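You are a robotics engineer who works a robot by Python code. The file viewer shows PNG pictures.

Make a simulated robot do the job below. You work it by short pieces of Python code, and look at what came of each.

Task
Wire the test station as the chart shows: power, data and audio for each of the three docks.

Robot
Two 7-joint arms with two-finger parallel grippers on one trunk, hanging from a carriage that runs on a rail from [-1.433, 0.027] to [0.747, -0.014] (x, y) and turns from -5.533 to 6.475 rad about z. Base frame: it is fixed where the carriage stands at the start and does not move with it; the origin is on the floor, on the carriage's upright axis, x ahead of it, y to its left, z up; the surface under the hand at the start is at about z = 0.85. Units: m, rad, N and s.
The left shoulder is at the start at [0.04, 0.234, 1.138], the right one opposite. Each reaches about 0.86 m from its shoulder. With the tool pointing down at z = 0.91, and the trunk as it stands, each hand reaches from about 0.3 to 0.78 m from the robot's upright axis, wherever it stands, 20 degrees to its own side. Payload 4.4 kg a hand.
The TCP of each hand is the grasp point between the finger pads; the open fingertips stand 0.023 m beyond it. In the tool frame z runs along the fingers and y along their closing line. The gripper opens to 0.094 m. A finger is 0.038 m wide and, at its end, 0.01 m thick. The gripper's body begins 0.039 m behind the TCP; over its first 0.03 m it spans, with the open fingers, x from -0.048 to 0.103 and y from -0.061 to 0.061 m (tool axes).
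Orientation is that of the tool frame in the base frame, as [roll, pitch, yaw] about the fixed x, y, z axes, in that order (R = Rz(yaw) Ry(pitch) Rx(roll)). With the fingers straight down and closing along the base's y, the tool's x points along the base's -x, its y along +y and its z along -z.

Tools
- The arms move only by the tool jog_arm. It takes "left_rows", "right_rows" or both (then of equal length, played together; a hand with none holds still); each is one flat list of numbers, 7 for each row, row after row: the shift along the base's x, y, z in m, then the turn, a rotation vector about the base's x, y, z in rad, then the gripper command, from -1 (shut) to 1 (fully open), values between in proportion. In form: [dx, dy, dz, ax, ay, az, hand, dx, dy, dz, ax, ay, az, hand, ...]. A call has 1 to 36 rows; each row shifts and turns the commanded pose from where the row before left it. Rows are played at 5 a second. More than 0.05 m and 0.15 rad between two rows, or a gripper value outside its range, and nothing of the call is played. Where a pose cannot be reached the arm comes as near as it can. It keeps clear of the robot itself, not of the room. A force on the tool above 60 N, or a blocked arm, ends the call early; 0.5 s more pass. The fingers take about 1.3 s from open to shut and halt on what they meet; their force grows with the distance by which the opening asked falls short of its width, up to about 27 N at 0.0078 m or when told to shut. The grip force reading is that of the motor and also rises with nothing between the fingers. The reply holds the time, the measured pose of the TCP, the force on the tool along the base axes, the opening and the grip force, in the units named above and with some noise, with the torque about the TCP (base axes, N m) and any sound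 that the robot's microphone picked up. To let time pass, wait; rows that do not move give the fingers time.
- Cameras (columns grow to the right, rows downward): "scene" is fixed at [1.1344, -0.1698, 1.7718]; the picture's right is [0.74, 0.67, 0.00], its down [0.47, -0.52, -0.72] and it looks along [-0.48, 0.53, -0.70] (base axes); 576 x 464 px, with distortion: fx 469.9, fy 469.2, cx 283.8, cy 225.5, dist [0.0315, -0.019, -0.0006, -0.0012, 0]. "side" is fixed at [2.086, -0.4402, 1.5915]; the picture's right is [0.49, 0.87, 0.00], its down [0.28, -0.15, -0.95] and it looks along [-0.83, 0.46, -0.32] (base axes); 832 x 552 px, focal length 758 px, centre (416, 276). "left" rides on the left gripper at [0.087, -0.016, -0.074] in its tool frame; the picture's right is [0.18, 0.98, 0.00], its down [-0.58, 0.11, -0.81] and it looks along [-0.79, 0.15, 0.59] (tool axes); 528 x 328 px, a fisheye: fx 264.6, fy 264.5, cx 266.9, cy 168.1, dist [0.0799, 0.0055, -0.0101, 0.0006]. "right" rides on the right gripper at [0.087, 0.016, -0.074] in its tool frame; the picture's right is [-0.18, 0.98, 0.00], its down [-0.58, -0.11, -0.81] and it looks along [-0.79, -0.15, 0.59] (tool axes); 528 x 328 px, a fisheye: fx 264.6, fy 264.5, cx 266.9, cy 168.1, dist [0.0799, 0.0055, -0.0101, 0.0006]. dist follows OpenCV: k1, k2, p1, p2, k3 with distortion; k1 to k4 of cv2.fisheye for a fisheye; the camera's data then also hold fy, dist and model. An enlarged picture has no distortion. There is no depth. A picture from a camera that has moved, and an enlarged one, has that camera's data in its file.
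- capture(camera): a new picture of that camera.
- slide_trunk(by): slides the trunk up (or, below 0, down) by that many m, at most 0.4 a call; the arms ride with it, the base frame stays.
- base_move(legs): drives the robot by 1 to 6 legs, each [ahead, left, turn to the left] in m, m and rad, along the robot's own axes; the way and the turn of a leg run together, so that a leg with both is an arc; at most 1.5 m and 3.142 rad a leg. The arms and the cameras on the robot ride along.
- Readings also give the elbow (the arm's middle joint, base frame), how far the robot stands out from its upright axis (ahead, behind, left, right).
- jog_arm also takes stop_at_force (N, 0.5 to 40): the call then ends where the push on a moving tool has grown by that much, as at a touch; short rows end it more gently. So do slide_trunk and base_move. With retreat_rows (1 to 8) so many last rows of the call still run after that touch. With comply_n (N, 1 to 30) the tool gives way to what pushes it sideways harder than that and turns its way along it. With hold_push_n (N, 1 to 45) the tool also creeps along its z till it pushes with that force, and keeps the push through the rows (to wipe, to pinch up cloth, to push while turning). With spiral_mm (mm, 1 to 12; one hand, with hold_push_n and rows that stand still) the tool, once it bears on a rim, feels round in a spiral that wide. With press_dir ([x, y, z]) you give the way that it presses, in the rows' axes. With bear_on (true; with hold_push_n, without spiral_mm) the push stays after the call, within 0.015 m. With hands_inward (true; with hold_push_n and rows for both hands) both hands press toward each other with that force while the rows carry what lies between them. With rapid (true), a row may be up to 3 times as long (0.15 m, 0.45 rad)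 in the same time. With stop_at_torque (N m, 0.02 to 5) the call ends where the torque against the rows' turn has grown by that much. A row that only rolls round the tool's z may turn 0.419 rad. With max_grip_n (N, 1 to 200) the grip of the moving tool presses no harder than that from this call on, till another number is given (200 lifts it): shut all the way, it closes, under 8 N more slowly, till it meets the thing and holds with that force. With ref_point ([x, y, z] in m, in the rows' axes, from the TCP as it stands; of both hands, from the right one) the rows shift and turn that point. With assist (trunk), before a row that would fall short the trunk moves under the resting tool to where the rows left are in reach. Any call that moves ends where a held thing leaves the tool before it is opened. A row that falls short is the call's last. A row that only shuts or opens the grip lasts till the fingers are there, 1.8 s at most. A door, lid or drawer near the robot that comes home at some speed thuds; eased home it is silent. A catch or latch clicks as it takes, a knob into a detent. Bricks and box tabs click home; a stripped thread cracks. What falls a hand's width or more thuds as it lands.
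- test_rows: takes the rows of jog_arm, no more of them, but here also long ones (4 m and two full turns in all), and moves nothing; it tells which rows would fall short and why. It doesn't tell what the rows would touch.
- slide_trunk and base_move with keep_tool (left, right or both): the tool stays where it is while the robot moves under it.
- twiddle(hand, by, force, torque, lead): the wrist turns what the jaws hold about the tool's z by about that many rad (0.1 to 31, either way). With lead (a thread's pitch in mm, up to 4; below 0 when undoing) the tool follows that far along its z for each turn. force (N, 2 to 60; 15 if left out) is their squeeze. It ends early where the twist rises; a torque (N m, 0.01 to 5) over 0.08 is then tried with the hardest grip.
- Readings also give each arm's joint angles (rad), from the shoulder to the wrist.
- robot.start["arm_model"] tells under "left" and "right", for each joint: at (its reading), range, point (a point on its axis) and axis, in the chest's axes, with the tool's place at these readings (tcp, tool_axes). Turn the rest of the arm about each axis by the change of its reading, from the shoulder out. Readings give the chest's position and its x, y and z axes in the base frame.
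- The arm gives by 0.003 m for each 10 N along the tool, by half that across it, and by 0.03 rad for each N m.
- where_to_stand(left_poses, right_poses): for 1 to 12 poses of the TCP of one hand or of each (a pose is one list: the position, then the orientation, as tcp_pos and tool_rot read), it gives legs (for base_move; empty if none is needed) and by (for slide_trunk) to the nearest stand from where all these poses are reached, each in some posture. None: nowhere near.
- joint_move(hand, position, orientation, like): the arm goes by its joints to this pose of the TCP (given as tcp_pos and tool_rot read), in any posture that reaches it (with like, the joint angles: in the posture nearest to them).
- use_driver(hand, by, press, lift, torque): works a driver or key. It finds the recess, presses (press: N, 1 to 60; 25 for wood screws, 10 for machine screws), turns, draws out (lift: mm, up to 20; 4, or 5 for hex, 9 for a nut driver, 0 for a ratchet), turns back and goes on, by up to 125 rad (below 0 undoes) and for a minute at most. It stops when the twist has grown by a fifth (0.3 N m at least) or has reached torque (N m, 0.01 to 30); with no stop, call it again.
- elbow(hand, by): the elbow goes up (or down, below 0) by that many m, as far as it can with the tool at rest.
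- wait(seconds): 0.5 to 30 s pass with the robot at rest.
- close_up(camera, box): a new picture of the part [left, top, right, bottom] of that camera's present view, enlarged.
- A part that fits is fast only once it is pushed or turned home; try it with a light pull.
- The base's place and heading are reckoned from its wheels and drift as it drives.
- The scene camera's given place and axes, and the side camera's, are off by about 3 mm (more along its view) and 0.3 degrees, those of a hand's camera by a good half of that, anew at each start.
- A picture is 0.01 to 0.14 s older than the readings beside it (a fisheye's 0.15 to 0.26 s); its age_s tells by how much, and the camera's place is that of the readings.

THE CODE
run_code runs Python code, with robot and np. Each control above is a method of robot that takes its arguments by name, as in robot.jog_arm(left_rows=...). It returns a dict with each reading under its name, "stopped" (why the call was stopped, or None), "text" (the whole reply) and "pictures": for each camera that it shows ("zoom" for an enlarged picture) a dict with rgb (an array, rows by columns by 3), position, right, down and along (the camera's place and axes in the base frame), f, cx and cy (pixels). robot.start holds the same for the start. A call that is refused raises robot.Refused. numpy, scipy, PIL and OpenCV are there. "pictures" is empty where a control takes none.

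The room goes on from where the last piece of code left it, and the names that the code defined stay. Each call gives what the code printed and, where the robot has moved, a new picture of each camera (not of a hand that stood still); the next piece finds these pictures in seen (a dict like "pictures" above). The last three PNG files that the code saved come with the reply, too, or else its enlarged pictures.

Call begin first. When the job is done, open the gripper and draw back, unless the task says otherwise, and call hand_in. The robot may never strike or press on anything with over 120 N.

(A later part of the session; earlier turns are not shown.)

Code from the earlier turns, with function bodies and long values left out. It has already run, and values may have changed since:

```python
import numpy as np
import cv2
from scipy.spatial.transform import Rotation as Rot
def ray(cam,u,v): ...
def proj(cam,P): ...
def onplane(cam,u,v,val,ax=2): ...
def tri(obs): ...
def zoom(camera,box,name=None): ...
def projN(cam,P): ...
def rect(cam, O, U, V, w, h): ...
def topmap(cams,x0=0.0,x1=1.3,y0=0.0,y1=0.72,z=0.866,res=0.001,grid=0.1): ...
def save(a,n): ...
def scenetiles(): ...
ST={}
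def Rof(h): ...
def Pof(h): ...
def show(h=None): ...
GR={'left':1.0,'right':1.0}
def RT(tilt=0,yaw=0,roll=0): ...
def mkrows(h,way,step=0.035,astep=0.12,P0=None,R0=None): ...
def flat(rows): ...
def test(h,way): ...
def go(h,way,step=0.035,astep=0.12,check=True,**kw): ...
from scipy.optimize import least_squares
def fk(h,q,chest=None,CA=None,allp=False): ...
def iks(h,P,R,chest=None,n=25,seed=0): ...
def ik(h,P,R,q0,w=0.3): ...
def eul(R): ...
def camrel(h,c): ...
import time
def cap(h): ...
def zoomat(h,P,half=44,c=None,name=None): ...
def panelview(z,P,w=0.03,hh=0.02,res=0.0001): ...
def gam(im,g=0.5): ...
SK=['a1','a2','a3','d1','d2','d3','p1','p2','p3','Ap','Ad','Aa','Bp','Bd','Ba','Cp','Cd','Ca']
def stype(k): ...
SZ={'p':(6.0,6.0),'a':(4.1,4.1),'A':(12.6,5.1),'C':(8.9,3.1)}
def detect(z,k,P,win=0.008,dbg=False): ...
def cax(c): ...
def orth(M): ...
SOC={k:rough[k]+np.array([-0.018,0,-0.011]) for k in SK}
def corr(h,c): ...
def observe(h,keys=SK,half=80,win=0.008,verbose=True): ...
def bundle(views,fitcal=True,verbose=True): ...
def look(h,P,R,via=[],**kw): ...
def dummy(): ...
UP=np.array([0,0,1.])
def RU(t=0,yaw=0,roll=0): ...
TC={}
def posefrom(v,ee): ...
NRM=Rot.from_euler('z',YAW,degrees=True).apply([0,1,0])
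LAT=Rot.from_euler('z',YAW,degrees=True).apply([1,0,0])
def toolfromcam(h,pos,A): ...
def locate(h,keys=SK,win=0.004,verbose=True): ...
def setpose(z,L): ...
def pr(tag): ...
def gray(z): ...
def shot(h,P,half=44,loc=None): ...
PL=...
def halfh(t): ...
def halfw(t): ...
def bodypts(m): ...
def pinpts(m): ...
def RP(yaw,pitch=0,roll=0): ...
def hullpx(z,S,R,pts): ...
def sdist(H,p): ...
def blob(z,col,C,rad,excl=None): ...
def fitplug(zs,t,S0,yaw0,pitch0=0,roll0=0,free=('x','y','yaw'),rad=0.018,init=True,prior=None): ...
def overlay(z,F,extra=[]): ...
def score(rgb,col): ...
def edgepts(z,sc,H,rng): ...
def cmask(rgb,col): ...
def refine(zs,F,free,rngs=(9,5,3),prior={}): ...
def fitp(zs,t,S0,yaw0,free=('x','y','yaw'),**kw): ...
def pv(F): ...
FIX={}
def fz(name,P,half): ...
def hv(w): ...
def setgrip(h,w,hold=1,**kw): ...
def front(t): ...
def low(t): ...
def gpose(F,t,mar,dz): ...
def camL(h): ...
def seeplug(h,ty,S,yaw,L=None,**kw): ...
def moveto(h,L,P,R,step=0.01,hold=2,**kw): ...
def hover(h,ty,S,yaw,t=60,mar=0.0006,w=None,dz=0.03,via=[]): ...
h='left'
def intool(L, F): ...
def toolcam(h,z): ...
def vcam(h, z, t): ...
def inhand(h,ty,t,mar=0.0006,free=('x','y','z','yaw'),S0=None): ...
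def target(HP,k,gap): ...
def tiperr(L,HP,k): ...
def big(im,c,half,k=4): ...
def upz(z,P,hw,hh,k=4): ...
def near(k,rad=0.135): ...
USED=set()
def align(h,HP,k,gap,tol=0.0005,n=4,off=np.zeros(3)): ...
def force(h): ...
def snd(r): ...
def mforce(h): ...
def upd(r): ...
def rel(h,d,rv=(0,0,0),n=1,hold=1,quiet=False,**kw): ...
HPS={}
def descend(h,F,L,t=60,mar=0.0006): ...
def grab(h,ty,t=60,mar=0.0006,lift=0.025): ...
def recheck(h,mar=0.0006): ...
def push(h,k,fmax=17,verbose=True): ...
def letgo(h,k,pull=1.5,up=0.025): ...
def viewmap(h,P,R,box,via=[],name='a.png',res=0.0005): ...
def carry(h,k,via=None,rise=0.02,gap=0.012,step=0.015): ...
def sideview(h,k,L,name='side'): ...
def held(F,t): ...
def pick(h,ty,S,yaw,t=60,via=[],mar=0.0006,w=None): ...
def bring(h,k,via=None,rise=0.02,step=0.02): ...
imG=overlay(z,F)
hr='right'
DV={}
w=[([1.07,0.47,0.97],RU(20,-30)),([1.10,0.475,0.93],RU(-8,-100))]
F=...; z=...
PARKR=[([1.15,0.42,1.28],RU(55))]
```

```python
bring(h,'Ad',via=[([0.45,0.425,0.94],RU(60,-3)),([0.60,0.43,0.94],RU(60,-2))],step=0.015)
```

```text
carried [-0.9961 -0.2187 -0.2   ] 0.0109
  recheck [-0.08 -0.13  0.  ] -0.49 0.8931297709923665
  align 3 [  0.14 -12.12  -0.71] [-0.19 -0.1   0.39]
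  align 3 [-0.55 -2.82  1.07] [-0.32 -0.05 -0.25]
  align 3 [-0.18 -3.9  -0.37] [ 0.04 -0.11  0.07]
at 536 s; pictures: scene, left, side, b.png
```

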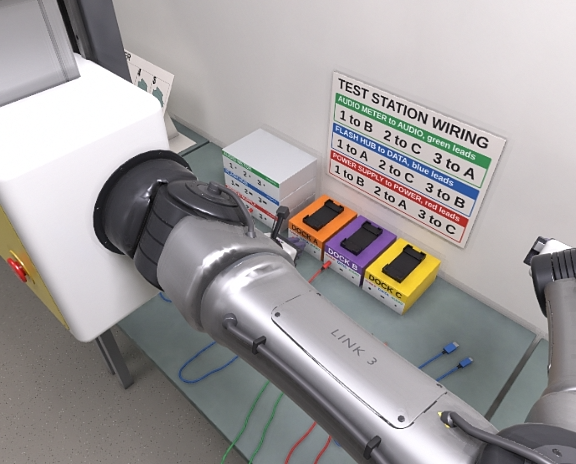

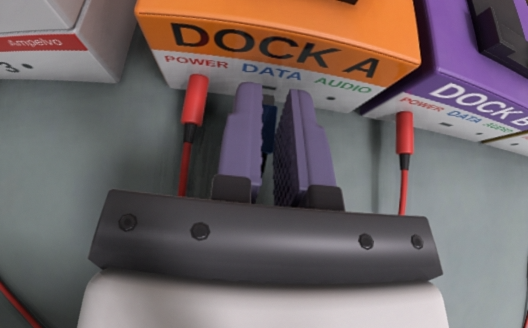

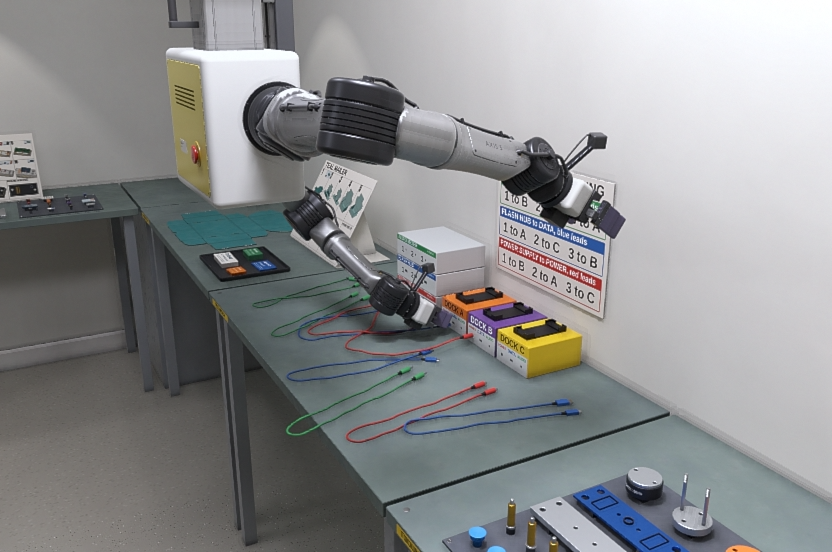

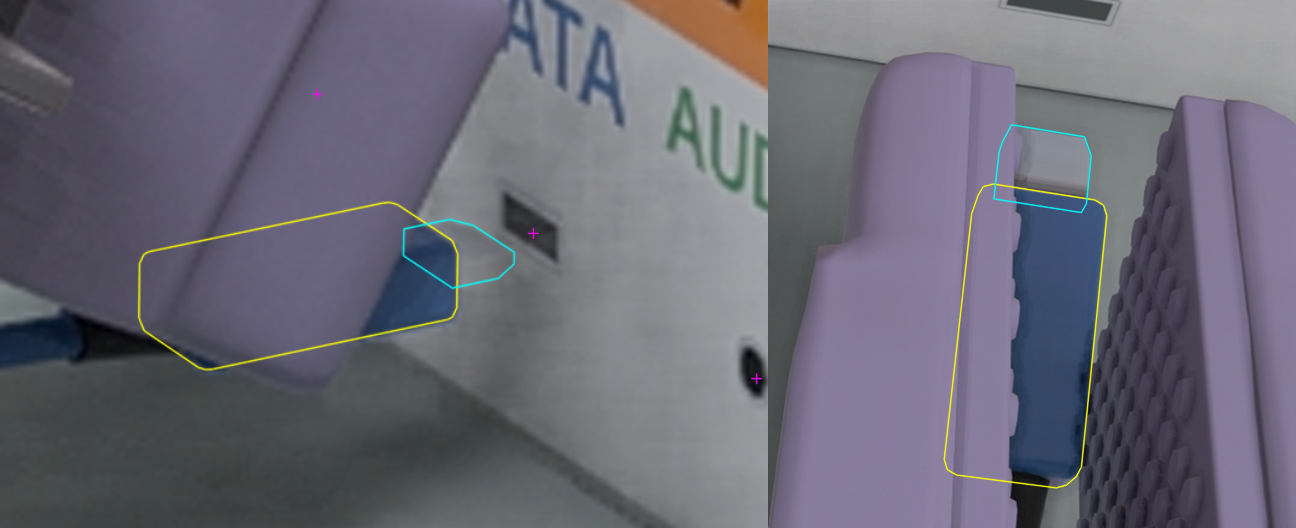

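```python
def detect2(z,k,P):
    res=0.0001;w,hh=0.022,0.014;im=rect(z,P-LAT*w/2+UP*hh/2,LAT*res,-UP*res,220,140);g=cv2.GaussianBlur(im.astype(np.float32).mean(2),(0,0),1.5)
    bg=np.percentile(g,75);lo=g[50:90,80:140].min();m=(g<(bg+lo)/2).astype(np.uint8);n,lab,st,cen=cv2.connectedComponentsWithStats(m)
    if n<2 or bg-lo<40: return None
    i=1+np.argmin(np.linalg.norm(cen[1:]-[110,70],axis=1));sw,sh=SZ[stype(k)]
    if not(0.7*sw<st[i,2]/10<1.45*sw and 0.7*sh<st[i,3]/10<1.6*sh): return None
    return P+LAT*(cen[i][0]-110)*res-UP*(cen[i][1]-70)*res
obs=[]
for grp in(['a1','a2','a3','d1','d2','d3'],['Ad','Aa','Bd','Ba'],['Cp','Cd','Ca']):
    z=fz('side',np.mean([SOC[k] for k in grp],0),69)
    for k in grp:
        Q=detect2(z,k,SOC[k])
        if Q is not None: d=FIX['side']['A'].T@(Q-z['position']);obs.append((k,d/np.linalg.norm(d)))
A0=FIX['side']['A'];p0=FIX['side']['pos']
def f(x):
    A=Rot.from_rotvec(x[:3]).as_matrix()@A0;r=[x[:3]/0.008,x[3:]/0.012]
    for k,d in obs:
        q=A.T@(SOC[k]-p0-x[3:]);r.append((q/np.linalg.norm(q)-d)/0.00005)
    return np.concatenate(r)
s=least_squares(f,np.zeros(6),x_scale=1e-3);print([k for k,d in obs],s.x,np.abs(s.fun[6:]).max()*0.05)
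FIX['side']=dict(pos=p0+s.x[3:],A=Rot.from_rotvec(s.x[:3]).as_matrix()@A0)
def sideview(h,k,L,name='side'):
    d,ang,S,Rp=tiperr(L,HPS[h],k);zs=fz(name,SOC[k]-NRM*0.02,69 if name=='side' else 48);zz=upz(zs,SOC[k]-NRM*0.015,80,55)
    return overlay(zz,dict(S=S,R=Rp,m=HPS[h]['m']),[SOC[j] for j in SK])
L=locate(h,near('Ad',0.17));print(tiperr(L,HPS[h],'Ad')[:2])
zs=fz('side',SOC['Ad']-NRM*0.02,69);zz=upz(zs,SOC['Ad']-NRM*0.012,55,36,8)
d,ang,S,Rp=tiperr(L,HPS[h],'Ad')
save(np.vstack([overlay(zz,dict(S=S,R=Rp,m=HPS[h]['m']),[SOC[j] for j in SK]),gam(zz['rgb'],0.7)]),'a.png')
```

```text
['a1', 'a2', 'a3', 'd1', 'd3', 'Ad', 'Aa', 'Bd', 'Ba', 'Cp', 'Cd', 'Ca'] [ 0.0016 -0.0005 -0.     -0.0024  0.0003 -0.0022] 0.056091640921400454
loc left ['p3', 'Ad', 'Aa', 'Bd', 'Ba'] res 4.91 e [-0.  -1.1  0.2 -1.6 -0.1 -0.2]
(array([ 0.0005, -0.0034, -0.0014]), array([ 0.0412, -0.136 , -0.0158]))
at 536 s; pictures: a.png
```

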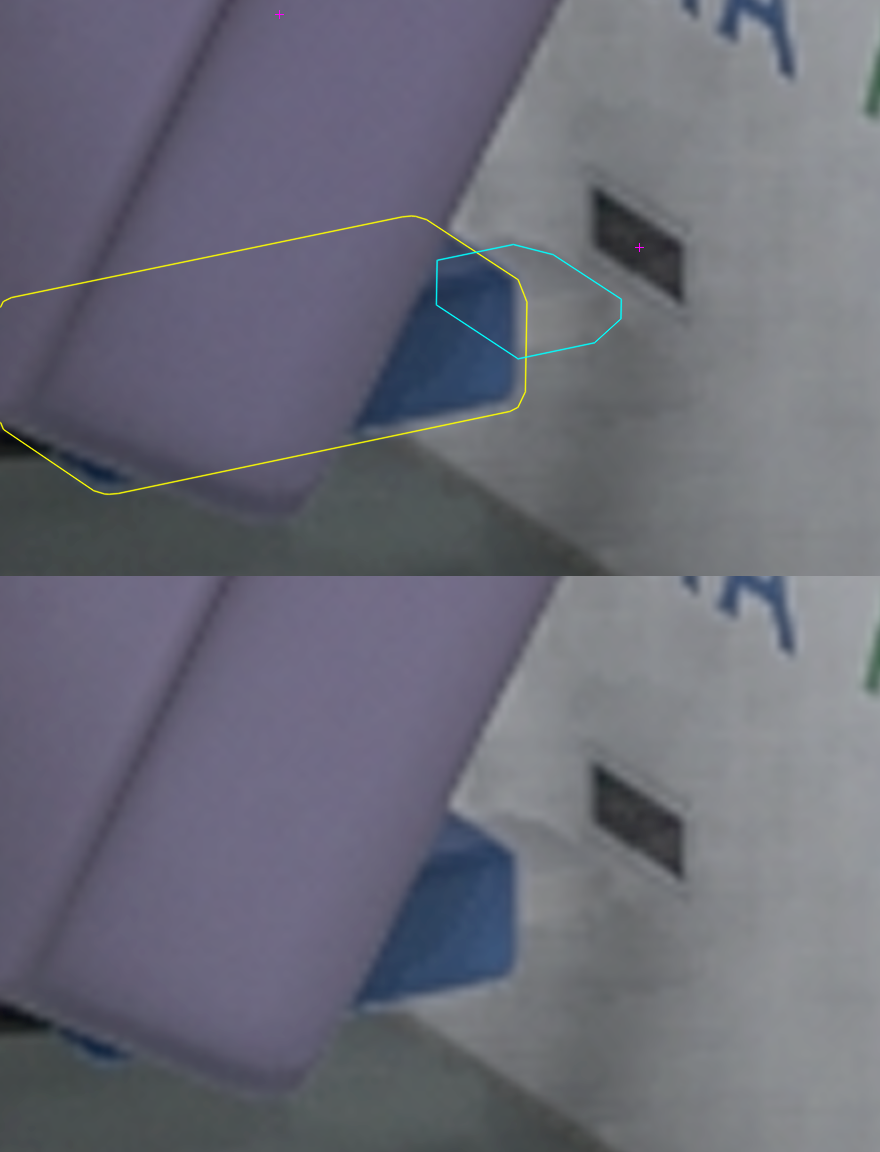

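```python
def fingerhid(h,P,L=None,cam=None,mar=0.006):
    # is the line of sight to P within mar of the fingers?
    c=cam;A=orth(cax(c));Pt,Rt=toolfromcam(h,c['position'],A);a=TC[h][0];b=Rt.T@(P-Pt);w=ST[h+'_width']/2
    q=a+np.linspace(0,1,120)[:,None]*(b-a)
    return bool(np.any((np.abs(q[:,0])<0.019+mar)&(q[:,2]<0.023+mar)&(q[:,2]>-0.04)&(np.abs(q[:,1])<w+0.014+mar)&(np.abs(q[:,1])>w-mar)))
def solveL(h,v,P3,sig=0.0004):
    obs=dict(v['obs'])
    while True:
        ks=list(obs)
        def f(ee):
            pos,A=posefrom(v,ee);r=[ee[:3]/0.0009,ee[3:]/0.0012]
            for k in ks:
                q=A.T@(P3[k]-pos);r.append((q/np.linalg.norm(q)-obs[k])/sig)
            return np.concatenate(r)
        s=least_squares(f,np.zeros(6),x_scale=1e-3,loss='soft_l1',f_scale=1.5)
        res=np.linalg.norm(s.fun[6:].reshape(-1,3),axis=1)*sig*1000 if ks else np.array([0.])
        if ks and res.max()>1.2 and len(ks)>2: obs.pop(ks[int(np.argmax(res))])
        else: break
    pos,A=posefrom(v,s.x);P,R=toolfromcam(h,pos,A)
    return dict(pos=pos,A=A,P=P,R=R,n=len(obs),v=v,res=res.max(),keys=ks,e=s.x)
def locate(h,keys=SK,win=0.004,verbose=True):
    c=corr(h,cap(h));keys=[k for k in keys if not fingerhid(h,SOC[k],cam=c)]
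    L=solveL(h,observe(h,keys,win=win,verbose=False),SOC)
    if verbose: print('loc',h,L['keys'],'res %.2f'%L['res'],'e',np.round(L['e']*1000,1))
    return L
def near(k,rad=0.22): return [j for j in SK if np.linalg.norm(SOC[j]-SOC[k])<rad and j not in USED]
L=locate(h,near('Ad'));print(tiperr(L,HPS[h],'Ad')[:2])
L,d=align(h,HPS[h],'Ad',0.0025,tol=0.0004,n=5)
save(sideview(h,'Ad',L),'a.png')
```

```text
loc left ['p3', 'Bd', 'Ba', 'Cp'] res 0.16 e [-0.   0.1  0.8 -1.2 -0.2 -0.2]
(array([ 0.0008, -0.0035, -0.0014]), array([ 0.0403, -0.1025,  0.0531]))
  align 4 [ 0.77 -3.48 -1.38] [ 0.04 -0.1   0.05]
  align 4 [ 1.11 -3.63  0.64] [ 0.01 -0.12  0.07]
  align 4 [ 0.05 -2.91 -0.48] [0.05 0.39 0.06]
  align 4 [ 0.31 -3.26  0.36] [ 0.11 -0.11  0.11]
  align 4 [-0.65 -3.91 -0.65] [ 0.02 -0.07  0.1 ]
  align 4 [-0.18 -1.75  0.12] [ 0.   -0.11 -0.67]
at 540 s; pictures: scene, side, a.png
```

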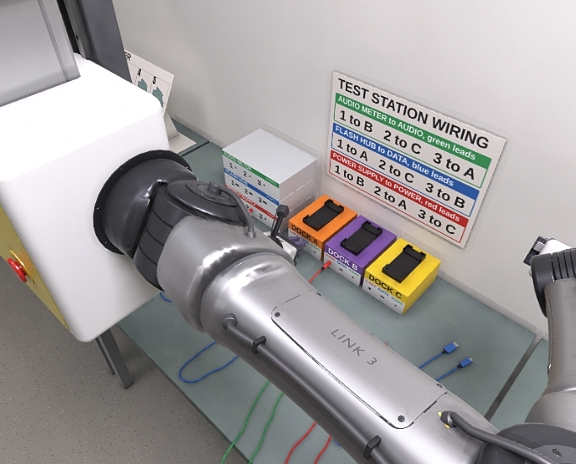

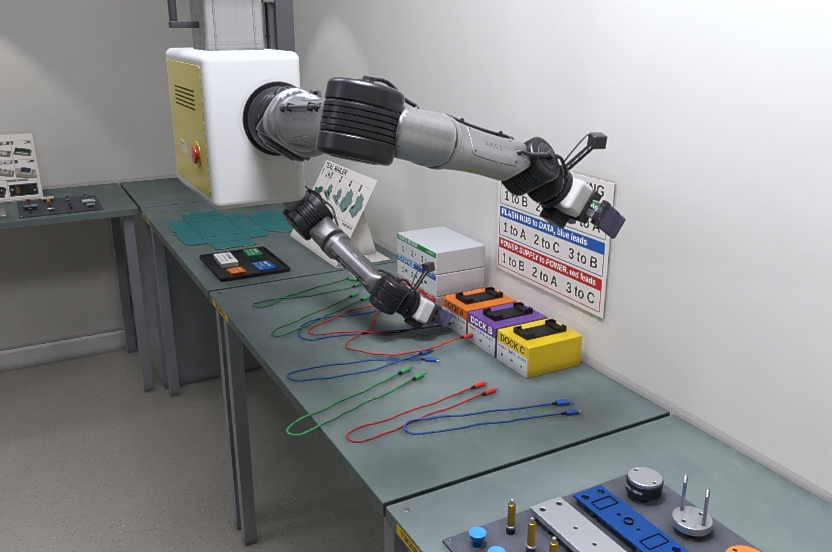

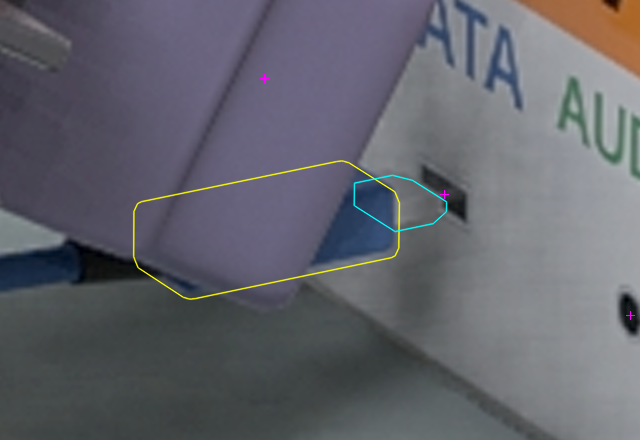

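```python
def align(h,HP,k,gap,tol=0.00045,n=6,off=np.zeros(3)):
    for i in range(n+1):
        L=locate(h,near(k),verbose=False);d,ang,S,Rp=tiperr(L,HP,k);print('  align',L['n'],'%.2f'%L['res'],np.round(d*1000,2),np.round(ang,2))
        if i==n or (np.hypot(d[0]-off[0],d[2]-off[2])<tol and abs(d[1]+gap)<0.0015 and np.abs(ang).max()<0.8): break
        g=0.9 if i==0 else 0.6
        dd=LAT*(off[0]-d[0])*g+UP*(off[2]-d[2])*g+NRM*((-gap-d[1]) if abs(d[1]+gap)>0.0012 else 0)
        P,R=target(HP,k,gap);rv=Rot.from_matrix(R@L['R'].T).as_rotvec()*(np.abs(ang).max()>0.5)
        dd=dd-np.cross(rv,L['R']@(HP['S']+HP['R'][:,1]*HP['m']['pin']))
        rel(h,dd,rv,n=int(max(2,np.linalg.norm(dd)/0.003)),hold=2)
    return L,d
ok=push(h,'Ad')
if ok: save(letgo(h,'Ad'),'a.png')
else: dummy()
```

```text
push 0 [ 0.2 -0.3 -1.2]
  push 1 [-0.  -2.1 -2. ]
  push 2 [ 0.7 -4.2 -0.7]
  push 3 [-0.4 -6.3  1. ] [ 0.28  2.03 -0.25]
  push 4 [-0.7 -7.7  1.8] [1.86 2.09 1.28]
  push 5 [ -0.7 -10.4   0.5] [ 0.39  3.58 -0.28]
  push 6 [ -0.3 -12.    3.4] [ 0.27  4.21 -0.31]
   >> ['heard: snap'] t 551.3
  push 7 [ 0.2 -8.8 -0.1] [ 0.23  6.83 -0.34]
  push 8 [ -1.  -13.2   1.6] [ 0.22  7.25 -0.36]
  pull [ 0.1272  2.8129 -1.24  ]
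  seated Ad 2 x=596.91 y=507.99 z=872.55 yaw=-1.55 pitch=0.00 roll=0.00 L=26.00 w=11.90 h=7.60 inl 0.96 n 206 [0.04 0.29 0.  ]
at 561 s; pictures: scene, left, side, a.png
```

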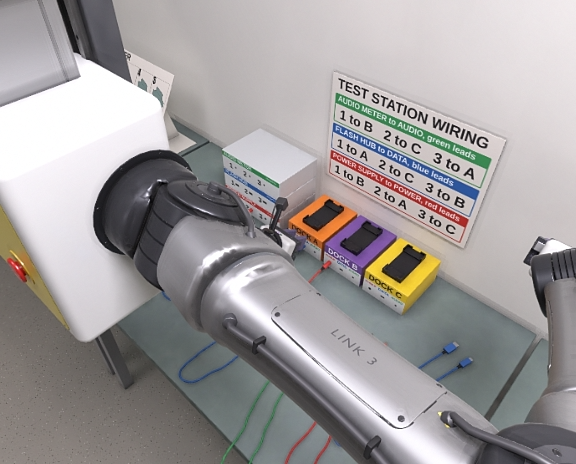

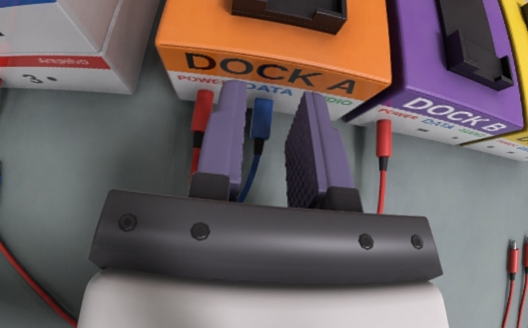

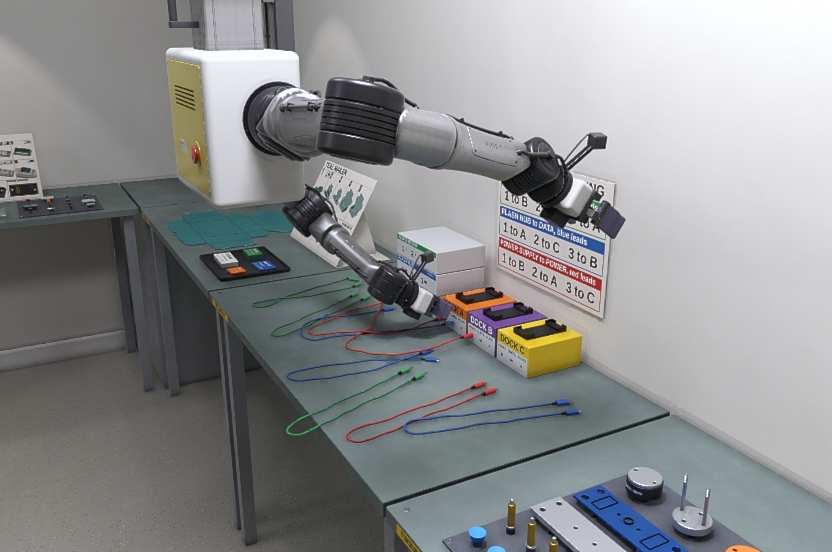

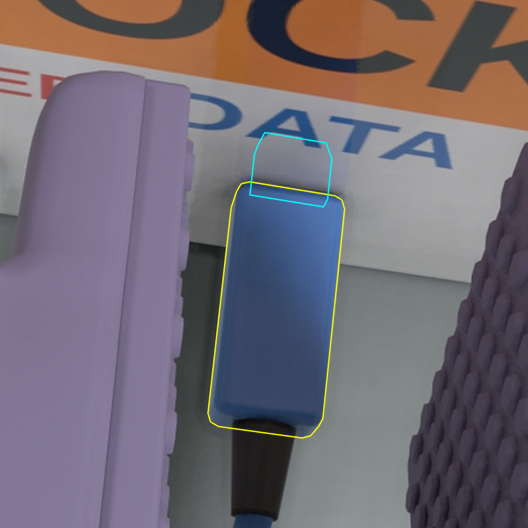

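```python
LM={};TPL={}
for D in 'ABC':
    c0=SOC[D+'d']
    for j,u in enumerate((-0.037,0,0.037)): LM[D+'w%d'%j]=c0+LAT*u+UP*0.0185
    for j,u in enumerate((-0.028,0.0,0.032)): LM[D+'t%d'%j]=c0+LAT*u+UP*0.0365
for rw in 'pda':
    for j in '123': LM['n'+rw+j]=SOC[rw+j]-LAT*(0.0165 if rw!='d' else 0.019)
    LM['l'+rw+'0']=SOC[rw+'1']-LAT*0.025+UP*0.027;LM['l'+rw+'1']=SOC[rw+'1']+LAT*0.025+UP*0.027;LM['l'+rw+'2']=SOC[rw+'3']+LAT*0.026+UP*0.027
RES=0.00015
def lsize(k): return (0.016,0.018) if k[0]=='n' else (0.026,0.010) if k[1]=='w' else (0.024,0.014) if k[1]=='t' else (0.028,0.010)
def patch(z,k,mar=0.0):
    w,hh=lsize(k);n=int(round((w+2*mar)/RES))|1;m=int(round((hh+2*mar)/RES))|1
    return rect(z,LM[k]-LAT*RES*(n//2)+UP*RES*(m//2),LAT*RES,-UP*RES,n,m)
def learn(h,keys):
    L=locate(h,[k for k in SK if k not in USED]);c=setpose(cap(h),L);ims=[]
    for k in keys:
        u,v=proj(c,LM[k])
        if not(25<u<503 and 22<v<180) or fingerhid(h,LM[k],cam=c,mar=0.009): print('skip',k);continue
        z=shot(h,LM[k],44,L);TPL[k]=patch(z,k)
def sheet(keys):
    out=np.zeros((140*((len(keys)+5)//6),200*6,3),np.uint8)
    for i,k in enumerate(keys):
        if k in TPL: t=TPL[k];out[140*(i//6):140*(i//6)+t.shape[0],200*(i%6):200*(i%6)+t.shape[1]]=t
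        cv2.putText(out,k,(200*(i%6),140*(i//6)+135),0,0.4,(255,255,0),1)
    return out
GR[h]=1.0
def golearn(h,P,R,keys,via=[]):
    go(h,via+[(P,R)]);upd(robot.wait(seconds=0.8));learn(h,keys)
golearn(h,[0.60,0.40,0.94],RU(80),[k for k in LM if k[0]=='A'],via=[(Pof(h)+[0,-0.04,0.02],None)])
golearn(h,[0.715,0.40,0.94],RU(80),[k for k in LM if k[0]=='B'])
golearn(h,[0.385,0.39,0.975],RU(85),[k for k in LM if k[0] in 'nl' and k[1] in 'pd'],via=[([0.6,0.39,0.97],RU(80))])
golearn(h,[0.385,0.40,1.045],RU(88),[k for k in LM if k[0] in 'nl' and k[1] in 'a'])
save(sheet(list(LM)),'a.png');show(h)
```

```text
loc left ['p3', 'Aa', 'Cp', 'Cd', 'Ca'] res 0.23 e [ 0.2  1.7  0.5 -1.2  1.1  0.9]
loc left ['Bd', 'Ba'] res 0.12 e [ 0.1  0.1  0.2 -1.9  1.4 -0. ]
loc left ['d1', 'd2', 'p3', 'd3', 'a3', 'Aa'] res 0.24 e [-0.1  0.1  0.3 -0.2  0.4  0.5]
skip np1
skip lp0
skip lp2
skip nd1
skip ld0
loc left ['a1', 'a2', 'd1', 'd2', 'd3', 'p3', 'a3'] res 0.33 e [ 0.1  0.7 -0.7 -0.   0.7  0. ]
skip na1
skip la2
left [0.3845 0.3993 1.0465] [ 3.12  -1.534  1.595] F [-0.1, -1.3, 0.4] w 0.0941 g 0.0 q [0.646, 0.866, -1.74, 2.037, -1.018, -1.457, -1.166] el [0.1, 0.1899, 1.2041]
t 570.3 stopped None
at 570 s; pictures: scene, left, side, a.png
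```

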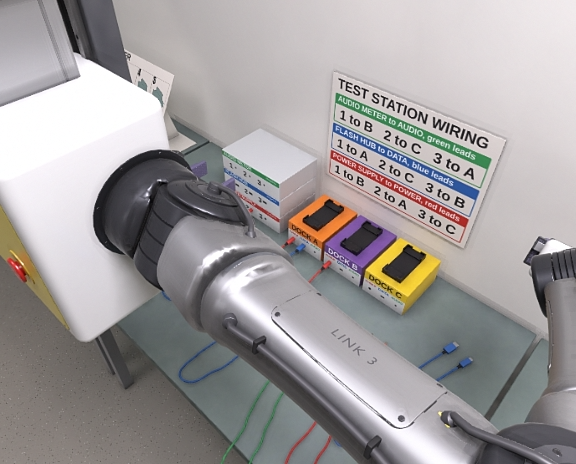

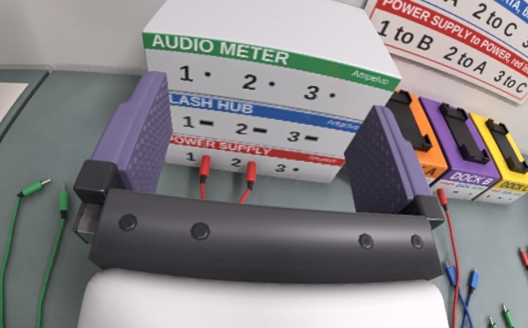

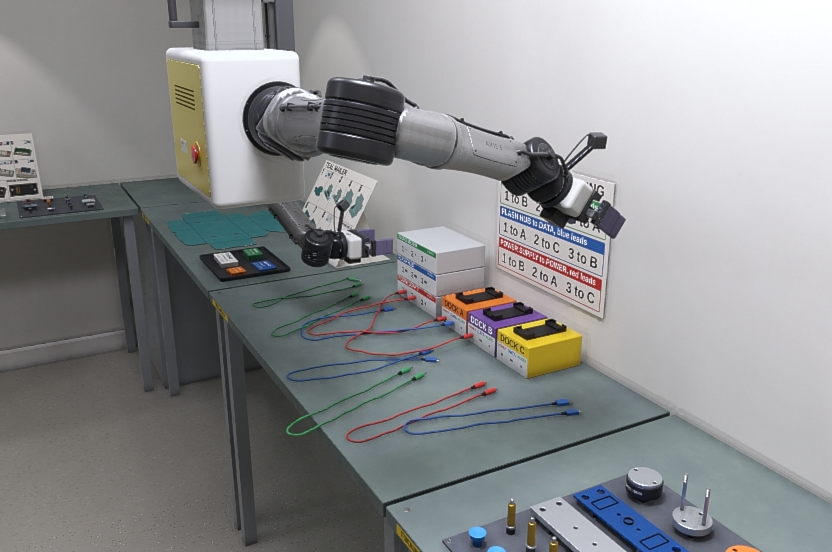

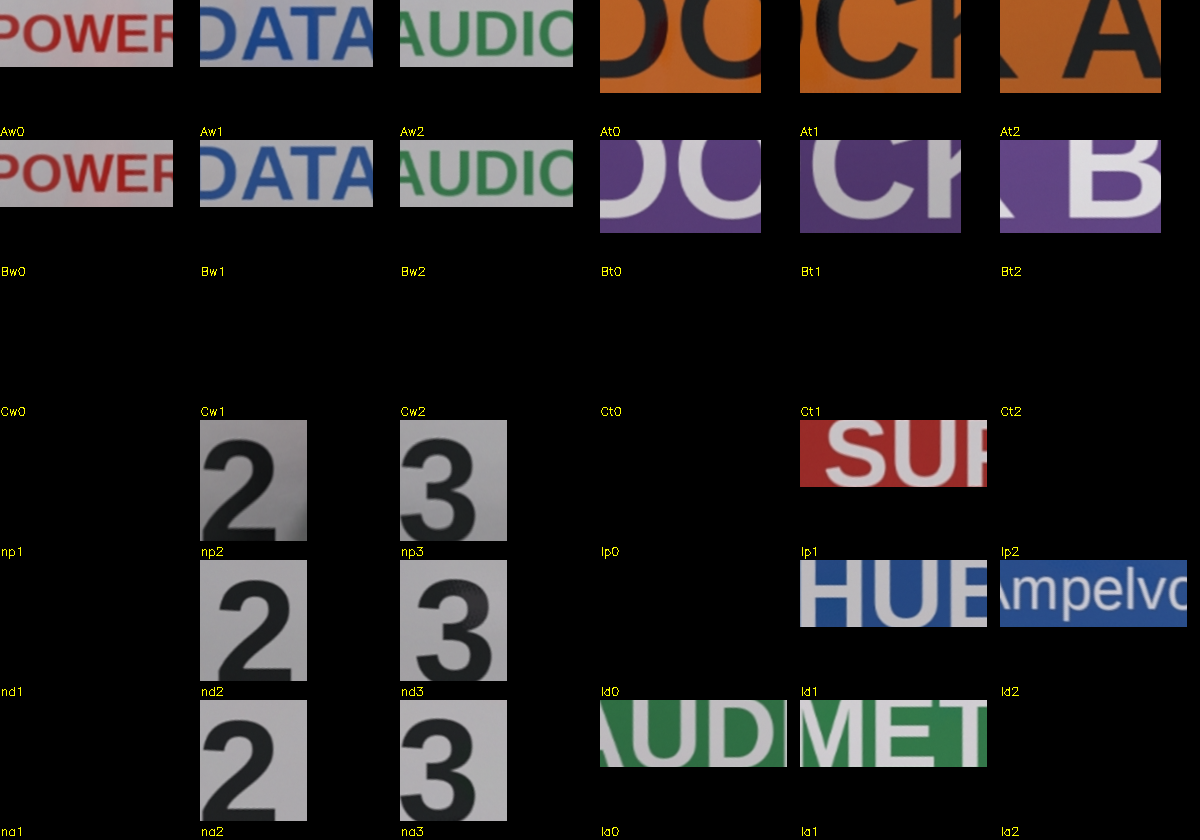

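```python
golearn(h,[0.335,0.40,1.045],RU(88),['na1','np1','nd1','lp0','ld0'])
golearn(h,[0.44,0.40,1.045],RU(88),['la2','lp2'])
viewmap(h,[0.40,0.41,1.05],RU(35),(0.15,0.75,0.2,0.53),name='b.png')
go(h,[([0.22,0.38,1.08],RU(45))])
GR[hr]=1.0
golearn(hr,[0.85,0.40,0.94],RU(80),[k for k in LM if k[0]=='C'],via=[([1.05,0.42,1.08],RU(55)),([0.9,0.40,0.98],RU(70))])
def g1(im): return cv2.GaussianBlur(im.astype(np.float32).mean(2),(0,0),1.5)
def match(z,k,mar=0.003):
    a=patch(z,k,mar)
    if (a.max(2)==0).mean()>0.02: return None
    s=cv2.matchTemplate(g1(a),g1(TPL[k])[4:-4,4:-4],cv2.TM_CCOEFF_NORMED);j,i=np.unravel_index(np.argmax(s),s.shape)
    if s[j,i]<0.88 or i in(0,s.shape[1]-1) or j in(0,s.shape[0]-1): return None
    di=0.5*(s[j,i-1]-s[j,i+1])/(s[j,i-1]-2*s[j,i]+s[j,i+1]);dj=0.5*(s[j-1,i]-s[j+1,i])/(s[j-1,i]-2*s[j,i]+s[j+1,i])
    return LM[k]+LAT*RES*(i+di-(s.shape[1]-1)/2)-UP*RES*(j+dj-(s.shape[0]-1)/2)
def locate(h,keys=None,win=0.004,verbose=True,nmax=9):
    c0=cap(h);c=corr(h,c0);H,W=c['rgb'].shape[:2];tip=Pof(h)+np.array([0,0.03,-0.022]);cand=[]
    P3=dict(SOC);P3.update(LM)
    for k in [k for k in (keys if keys is not None else SK) if k not in USED]+list(TPL):
        P=P3[k];u,v=proj(c,P);r=P-c['position'];d=np.linalg.norm(r);m=(0.016 if k in LM else 0.008)/d*264
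        if not(m<u<W-m and m*0.6<v<185) or d>0.33 or r@NRM/d<0.2: continue
        ws=(-0.5,0,0.5) if k in LM else (0,)
        if any(fingerhid(h,P+LAT*lsize(k)[0]*w if k in LM else P,cam=c,mar=0.004) for w in ws): continue
        cand.append((np.linalg.norm(P-tip),k,u,v,m))
    cand.sort();cand=cand[:nmax+3];obs={};todo=list(cand)
    while todo:
        a0=todo[0];grp=[a0]
        for a in todo[1:]:
            g=grp+[a];l=min(x[2]-x[4] for x in g);r_=max(x[2]+x[4] for x in g);t=min(x[3]-x[4] for x in g);b=max(x[3]+x[4] for x in g)
            if max(r_-l,b-t)<150: grp=g
        l=min(x[2]-x[4] for x in grp);r_=max(x[2]+x[4] for x in grp);t=min(x[3]-x[4] for x in grp);b=max(x[3]+x[4] for x in grp)
        hf=int(max(44,(r_-l)/2+8,(b-t)/2+8));l=int(np.clip((l+r_)/2-hf,0,W-2*hf));t=int(np.clip((t+b)/2-hf,0,H-2*hf))
        z=corr(h,zoom(h,[l,t,l+2*hf,t+2*hf]))
        for a in grp:
            todo.remove(a);k=a[1]
            if k in LM: Q=match(z,k,0.004)
            else: b_=detect(z,k,SOC[k],win);Q=None if b_ is None else b_[1]
            if Q is not None: d=cax(z).T@(Q-z['position']);obs[k]=d/np.linalg.norm(d)
    v=dict(h=h,pos=np.array(c0['position']),A=orth(cax(c0)),obs=obs);L=solveL(h,v,P3)
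    if verbose: print('loc',h,L['keys'],'of',len(cand),'res %.2f'%L['res'],'e',np.round(L['e']*1000,1))
    return L
go(hr,[([0.78,0.45,0.92],RU(60))]);upd(robot.wait(seconds=0.6))
t0=time.time();La=locate(hr);print(time.time()-t0);Lb=solveL(hr,observe(hr,['Bd','Ba','Cp','Cd','Ca'],verbose=False),SOC);print(La['P'],Lb['P'],Lb['keys'])
save(sheet(list(LM)),'a.png')
```

```text
loc left ['a1', 'a2', 'd1', 'd2', 'p3'] res 0.33 e [ 0.  -1.1  0.3 -1.3  0.4  0.1]
loc left ['a2', 'a3', 'd2', 'd3', 'p3'] res 0.16 e [-0.1  0.2  0.  -1.3  0.6 -1. ]
loc right ['Aa', 'Ba', 'Cp', 'Cd', 'Ca'] res 0.19 e [ 0.1 -0.4  0.7 -0.4  1.4  0.3]
loc right ['Bw2', 'Bt2', 'Ba', 'Cp', 'Cw0', 'Ct0', 'Cw1', 'Ct1', 'Bw1', 'Bt1', 'Bd', 'Bt0'] of 12 res 0.96 e [ 0.8 -0.4  0.3 -0.2 -0.2 -0.1]
2.8074803352355957
[0.7787 0.4484 0.9192] [0.7787 0.4487 0.9189] ['Bd', 'Ba', 'Cp', 'Ca']
at 584 s; pictures: scene, right, left, side, b.png, a.png
```

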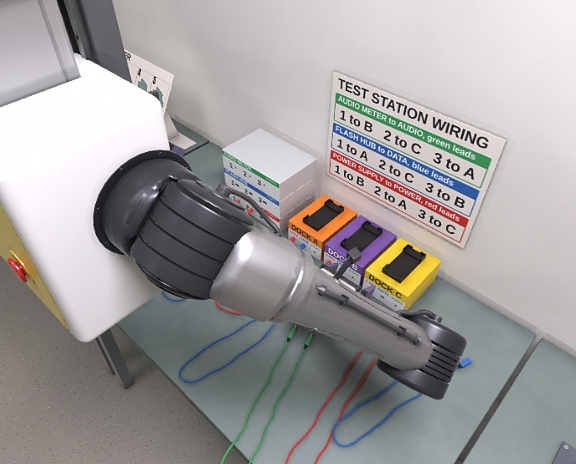

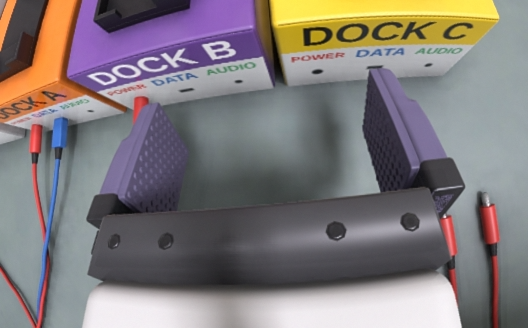

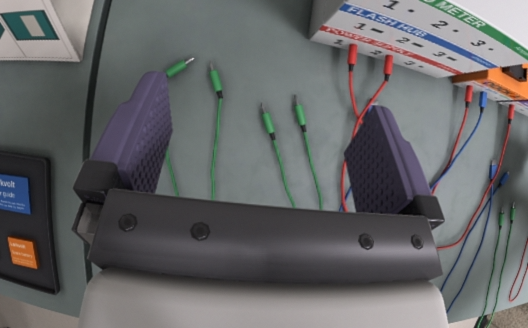

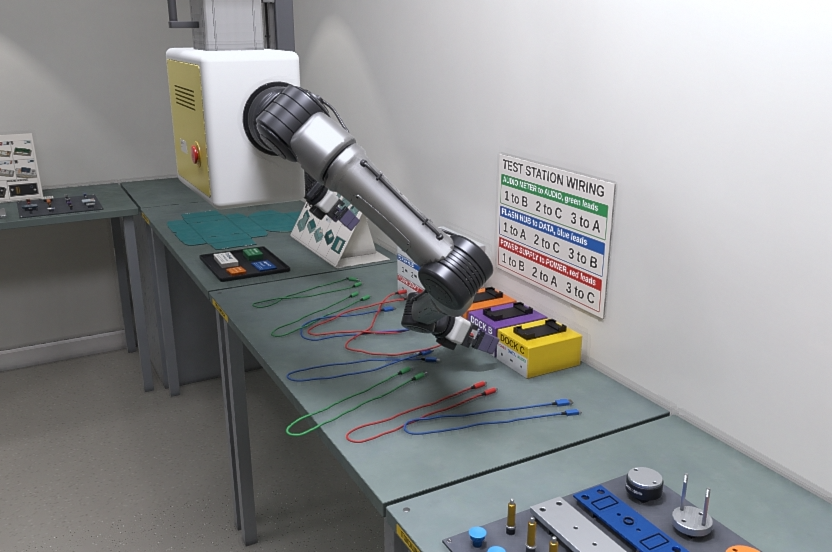

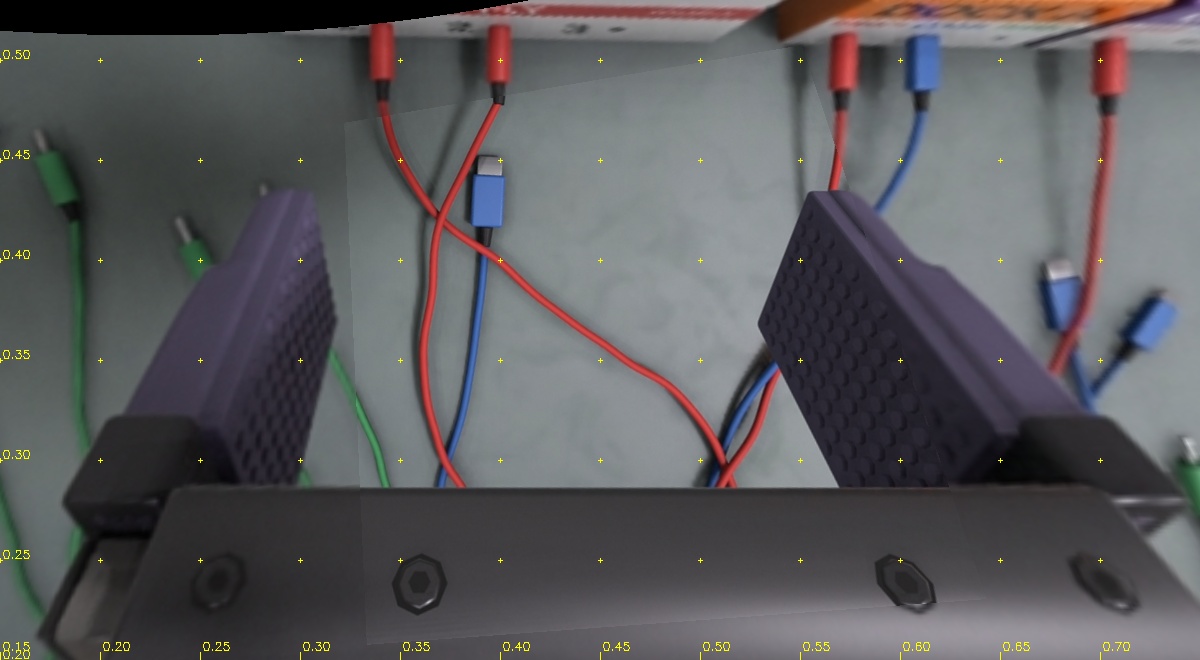

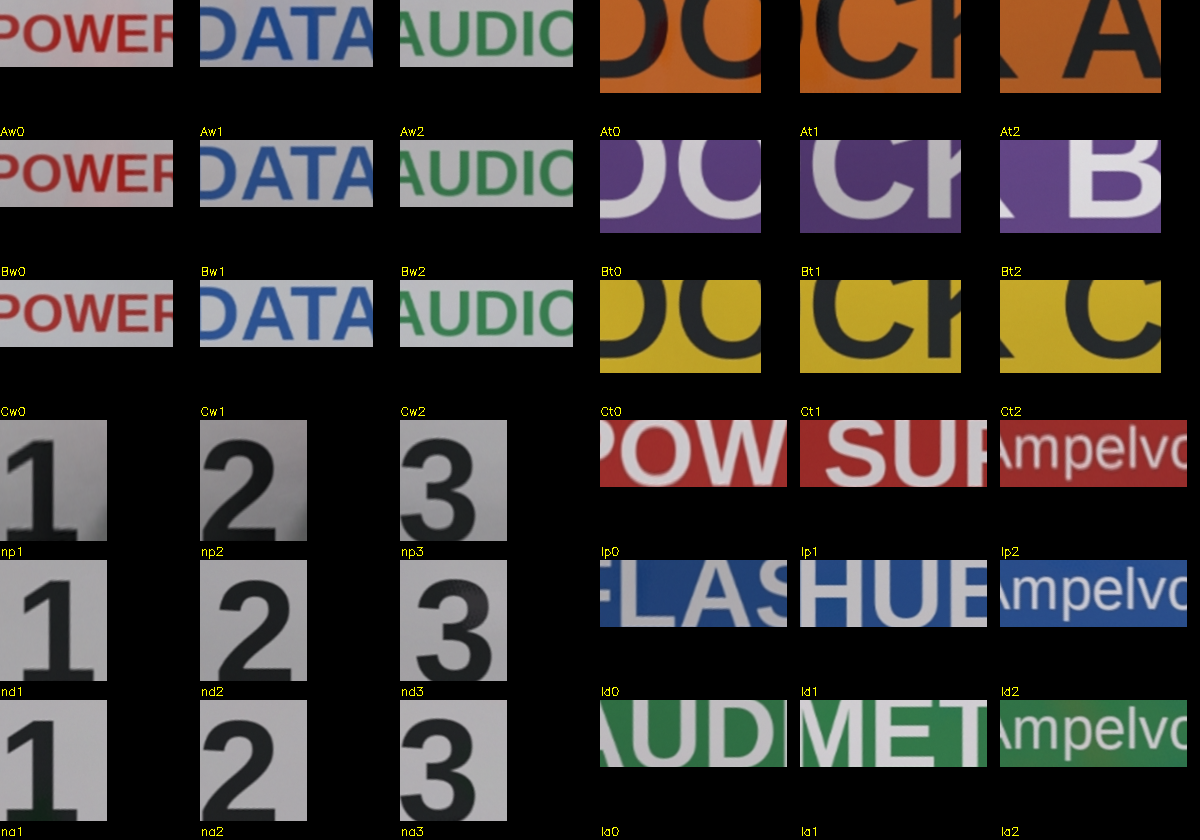

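```python
for k in LM: LM[k]=LM[k]+0.0003*(NRM-0.9*UP)
La=locate(hr);print(La['P'])
h='right'
pick(h,'C',[0.732,0.377],-38,t=59,via=[(Pof(h)+[0,-0.04,0.03],None)])
```

```text
loc right ['Bw2', 'Bt2', 'Ba', 'Cp', 'Cw0', 'Ct0', 'Cw1', 'Ct1', 'Bw1', 'Bt1', 'Bd', 'Bt0'] of 12 res 0.45 e [-0.4 -0.5  0.6 -0.1  0.3 -0.3]
[0.7787 0.4487 0.919 ]
x=730.84 y=380.52 z=853.80 yaw=-36.37 pitch=0.00 roll=0.00 L=26.00 w=11.90 h=7.60 inl 1.00 n 208
  low x=730.53 y=378.73 z=853.80 yaw=-36.62 pitch=0.00 roll=0.00 L=26.00 w=11.90 h=7.60 inl 0.89 n 247 [ -0.26  30.27 -26.15] 0.17
  touch True corner over table 0.2 mm F [-0.3999 -0.0075  0.5   ] x=-0.37 y=30.58 z=-24.33 yaw=0.27 pitch=0.00 roll=0.00 L=26.00 w=11.90 h=7.60 inl 0.99 n 251
  grip 0.0109 27.5 [-0.598  -0.1112  0.7   ]
  closed x=-0.25 y=30.61 z=-24.33 yaw=0.13 pitch=0.00 roll=0.00 L=26.00 w=11.90 h=7.60 inl 0.96 n 114
  lifted x=-0.21 y=30.60 z=-24.33 yaw=-0.02 pitch=0.00 roll=0.00 L=26.00 w=11.90 h=7.60 inl 0.95 n 116 [0.4962 0.2093 0.1   ]
at 595 s; pictures: scene, right, side, a.png
```

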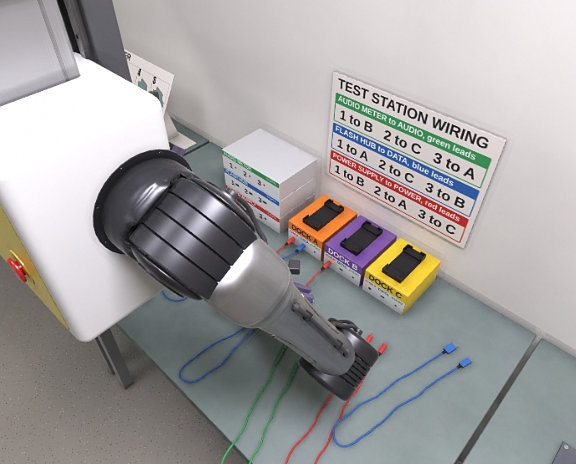

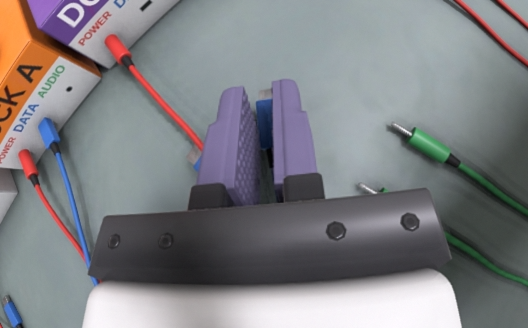

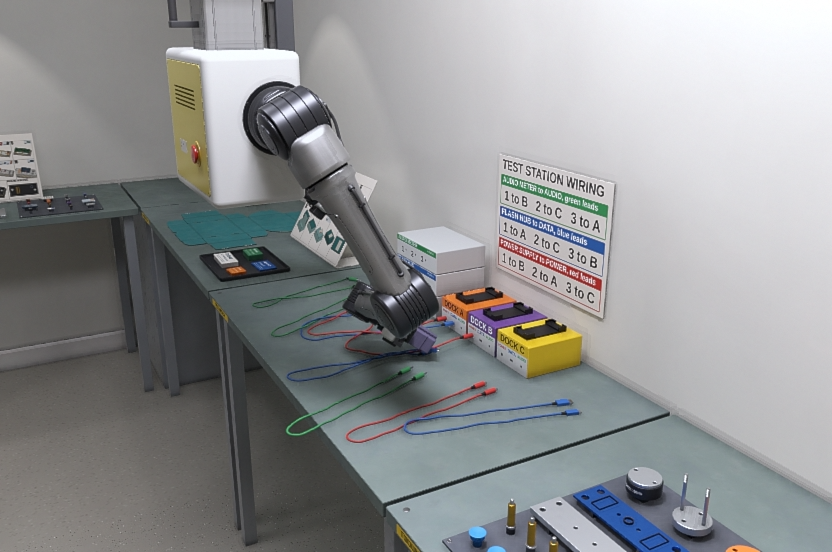

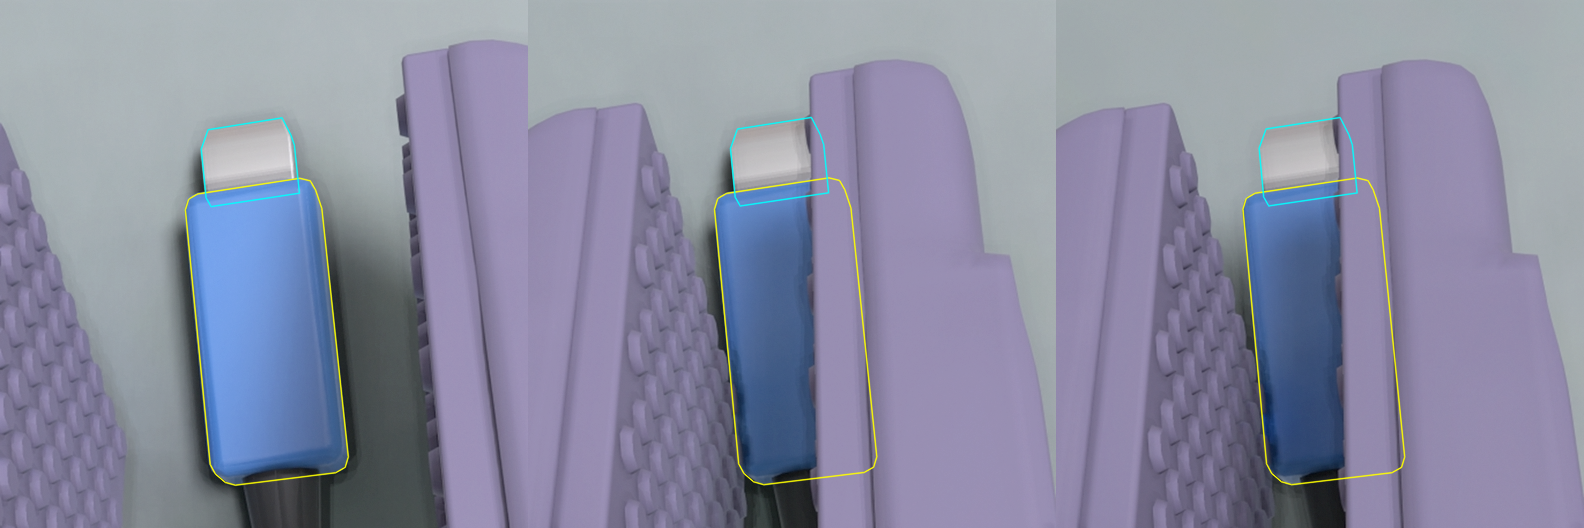

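```python
def bring(h,k,via=None,rise=0.02,step=0.02,gap=0.0025):
    ok=carry(h,k,via=via,rise=rise,step=step)
    F,z,d=recheck(h)
    if ok and np.linalg.norm(d)<0.0008:
        L,d=align(h,HPS[h],k,gap);save(np.hstack([cv2.resize(sideview(h,k,L),(768,528)),overlay(z,F)]),'b.png');return True
    save(overlay(z,F),'b.png');return False
bring(h,'Bd',via=[([0.73,0.39,0.912],RU(59,-15))],rise=0.012,step=0.012)
```

```text
carried [-0.1    -0.0019  0.7   ] 0.0109
  recheck [ 0.13 -0.17  0.  ] 0.01 0.9401709401709402
  align 12 0.31 [ -1.47 -12.41   1.32] [ 0.41  0.34 -0.26]
  align 12 0.33 [ 0.42 -2.74 -0.02] [ 0.44  0.33 -0.27]
at 602 s; pictures: scene, right, side, b.png
```

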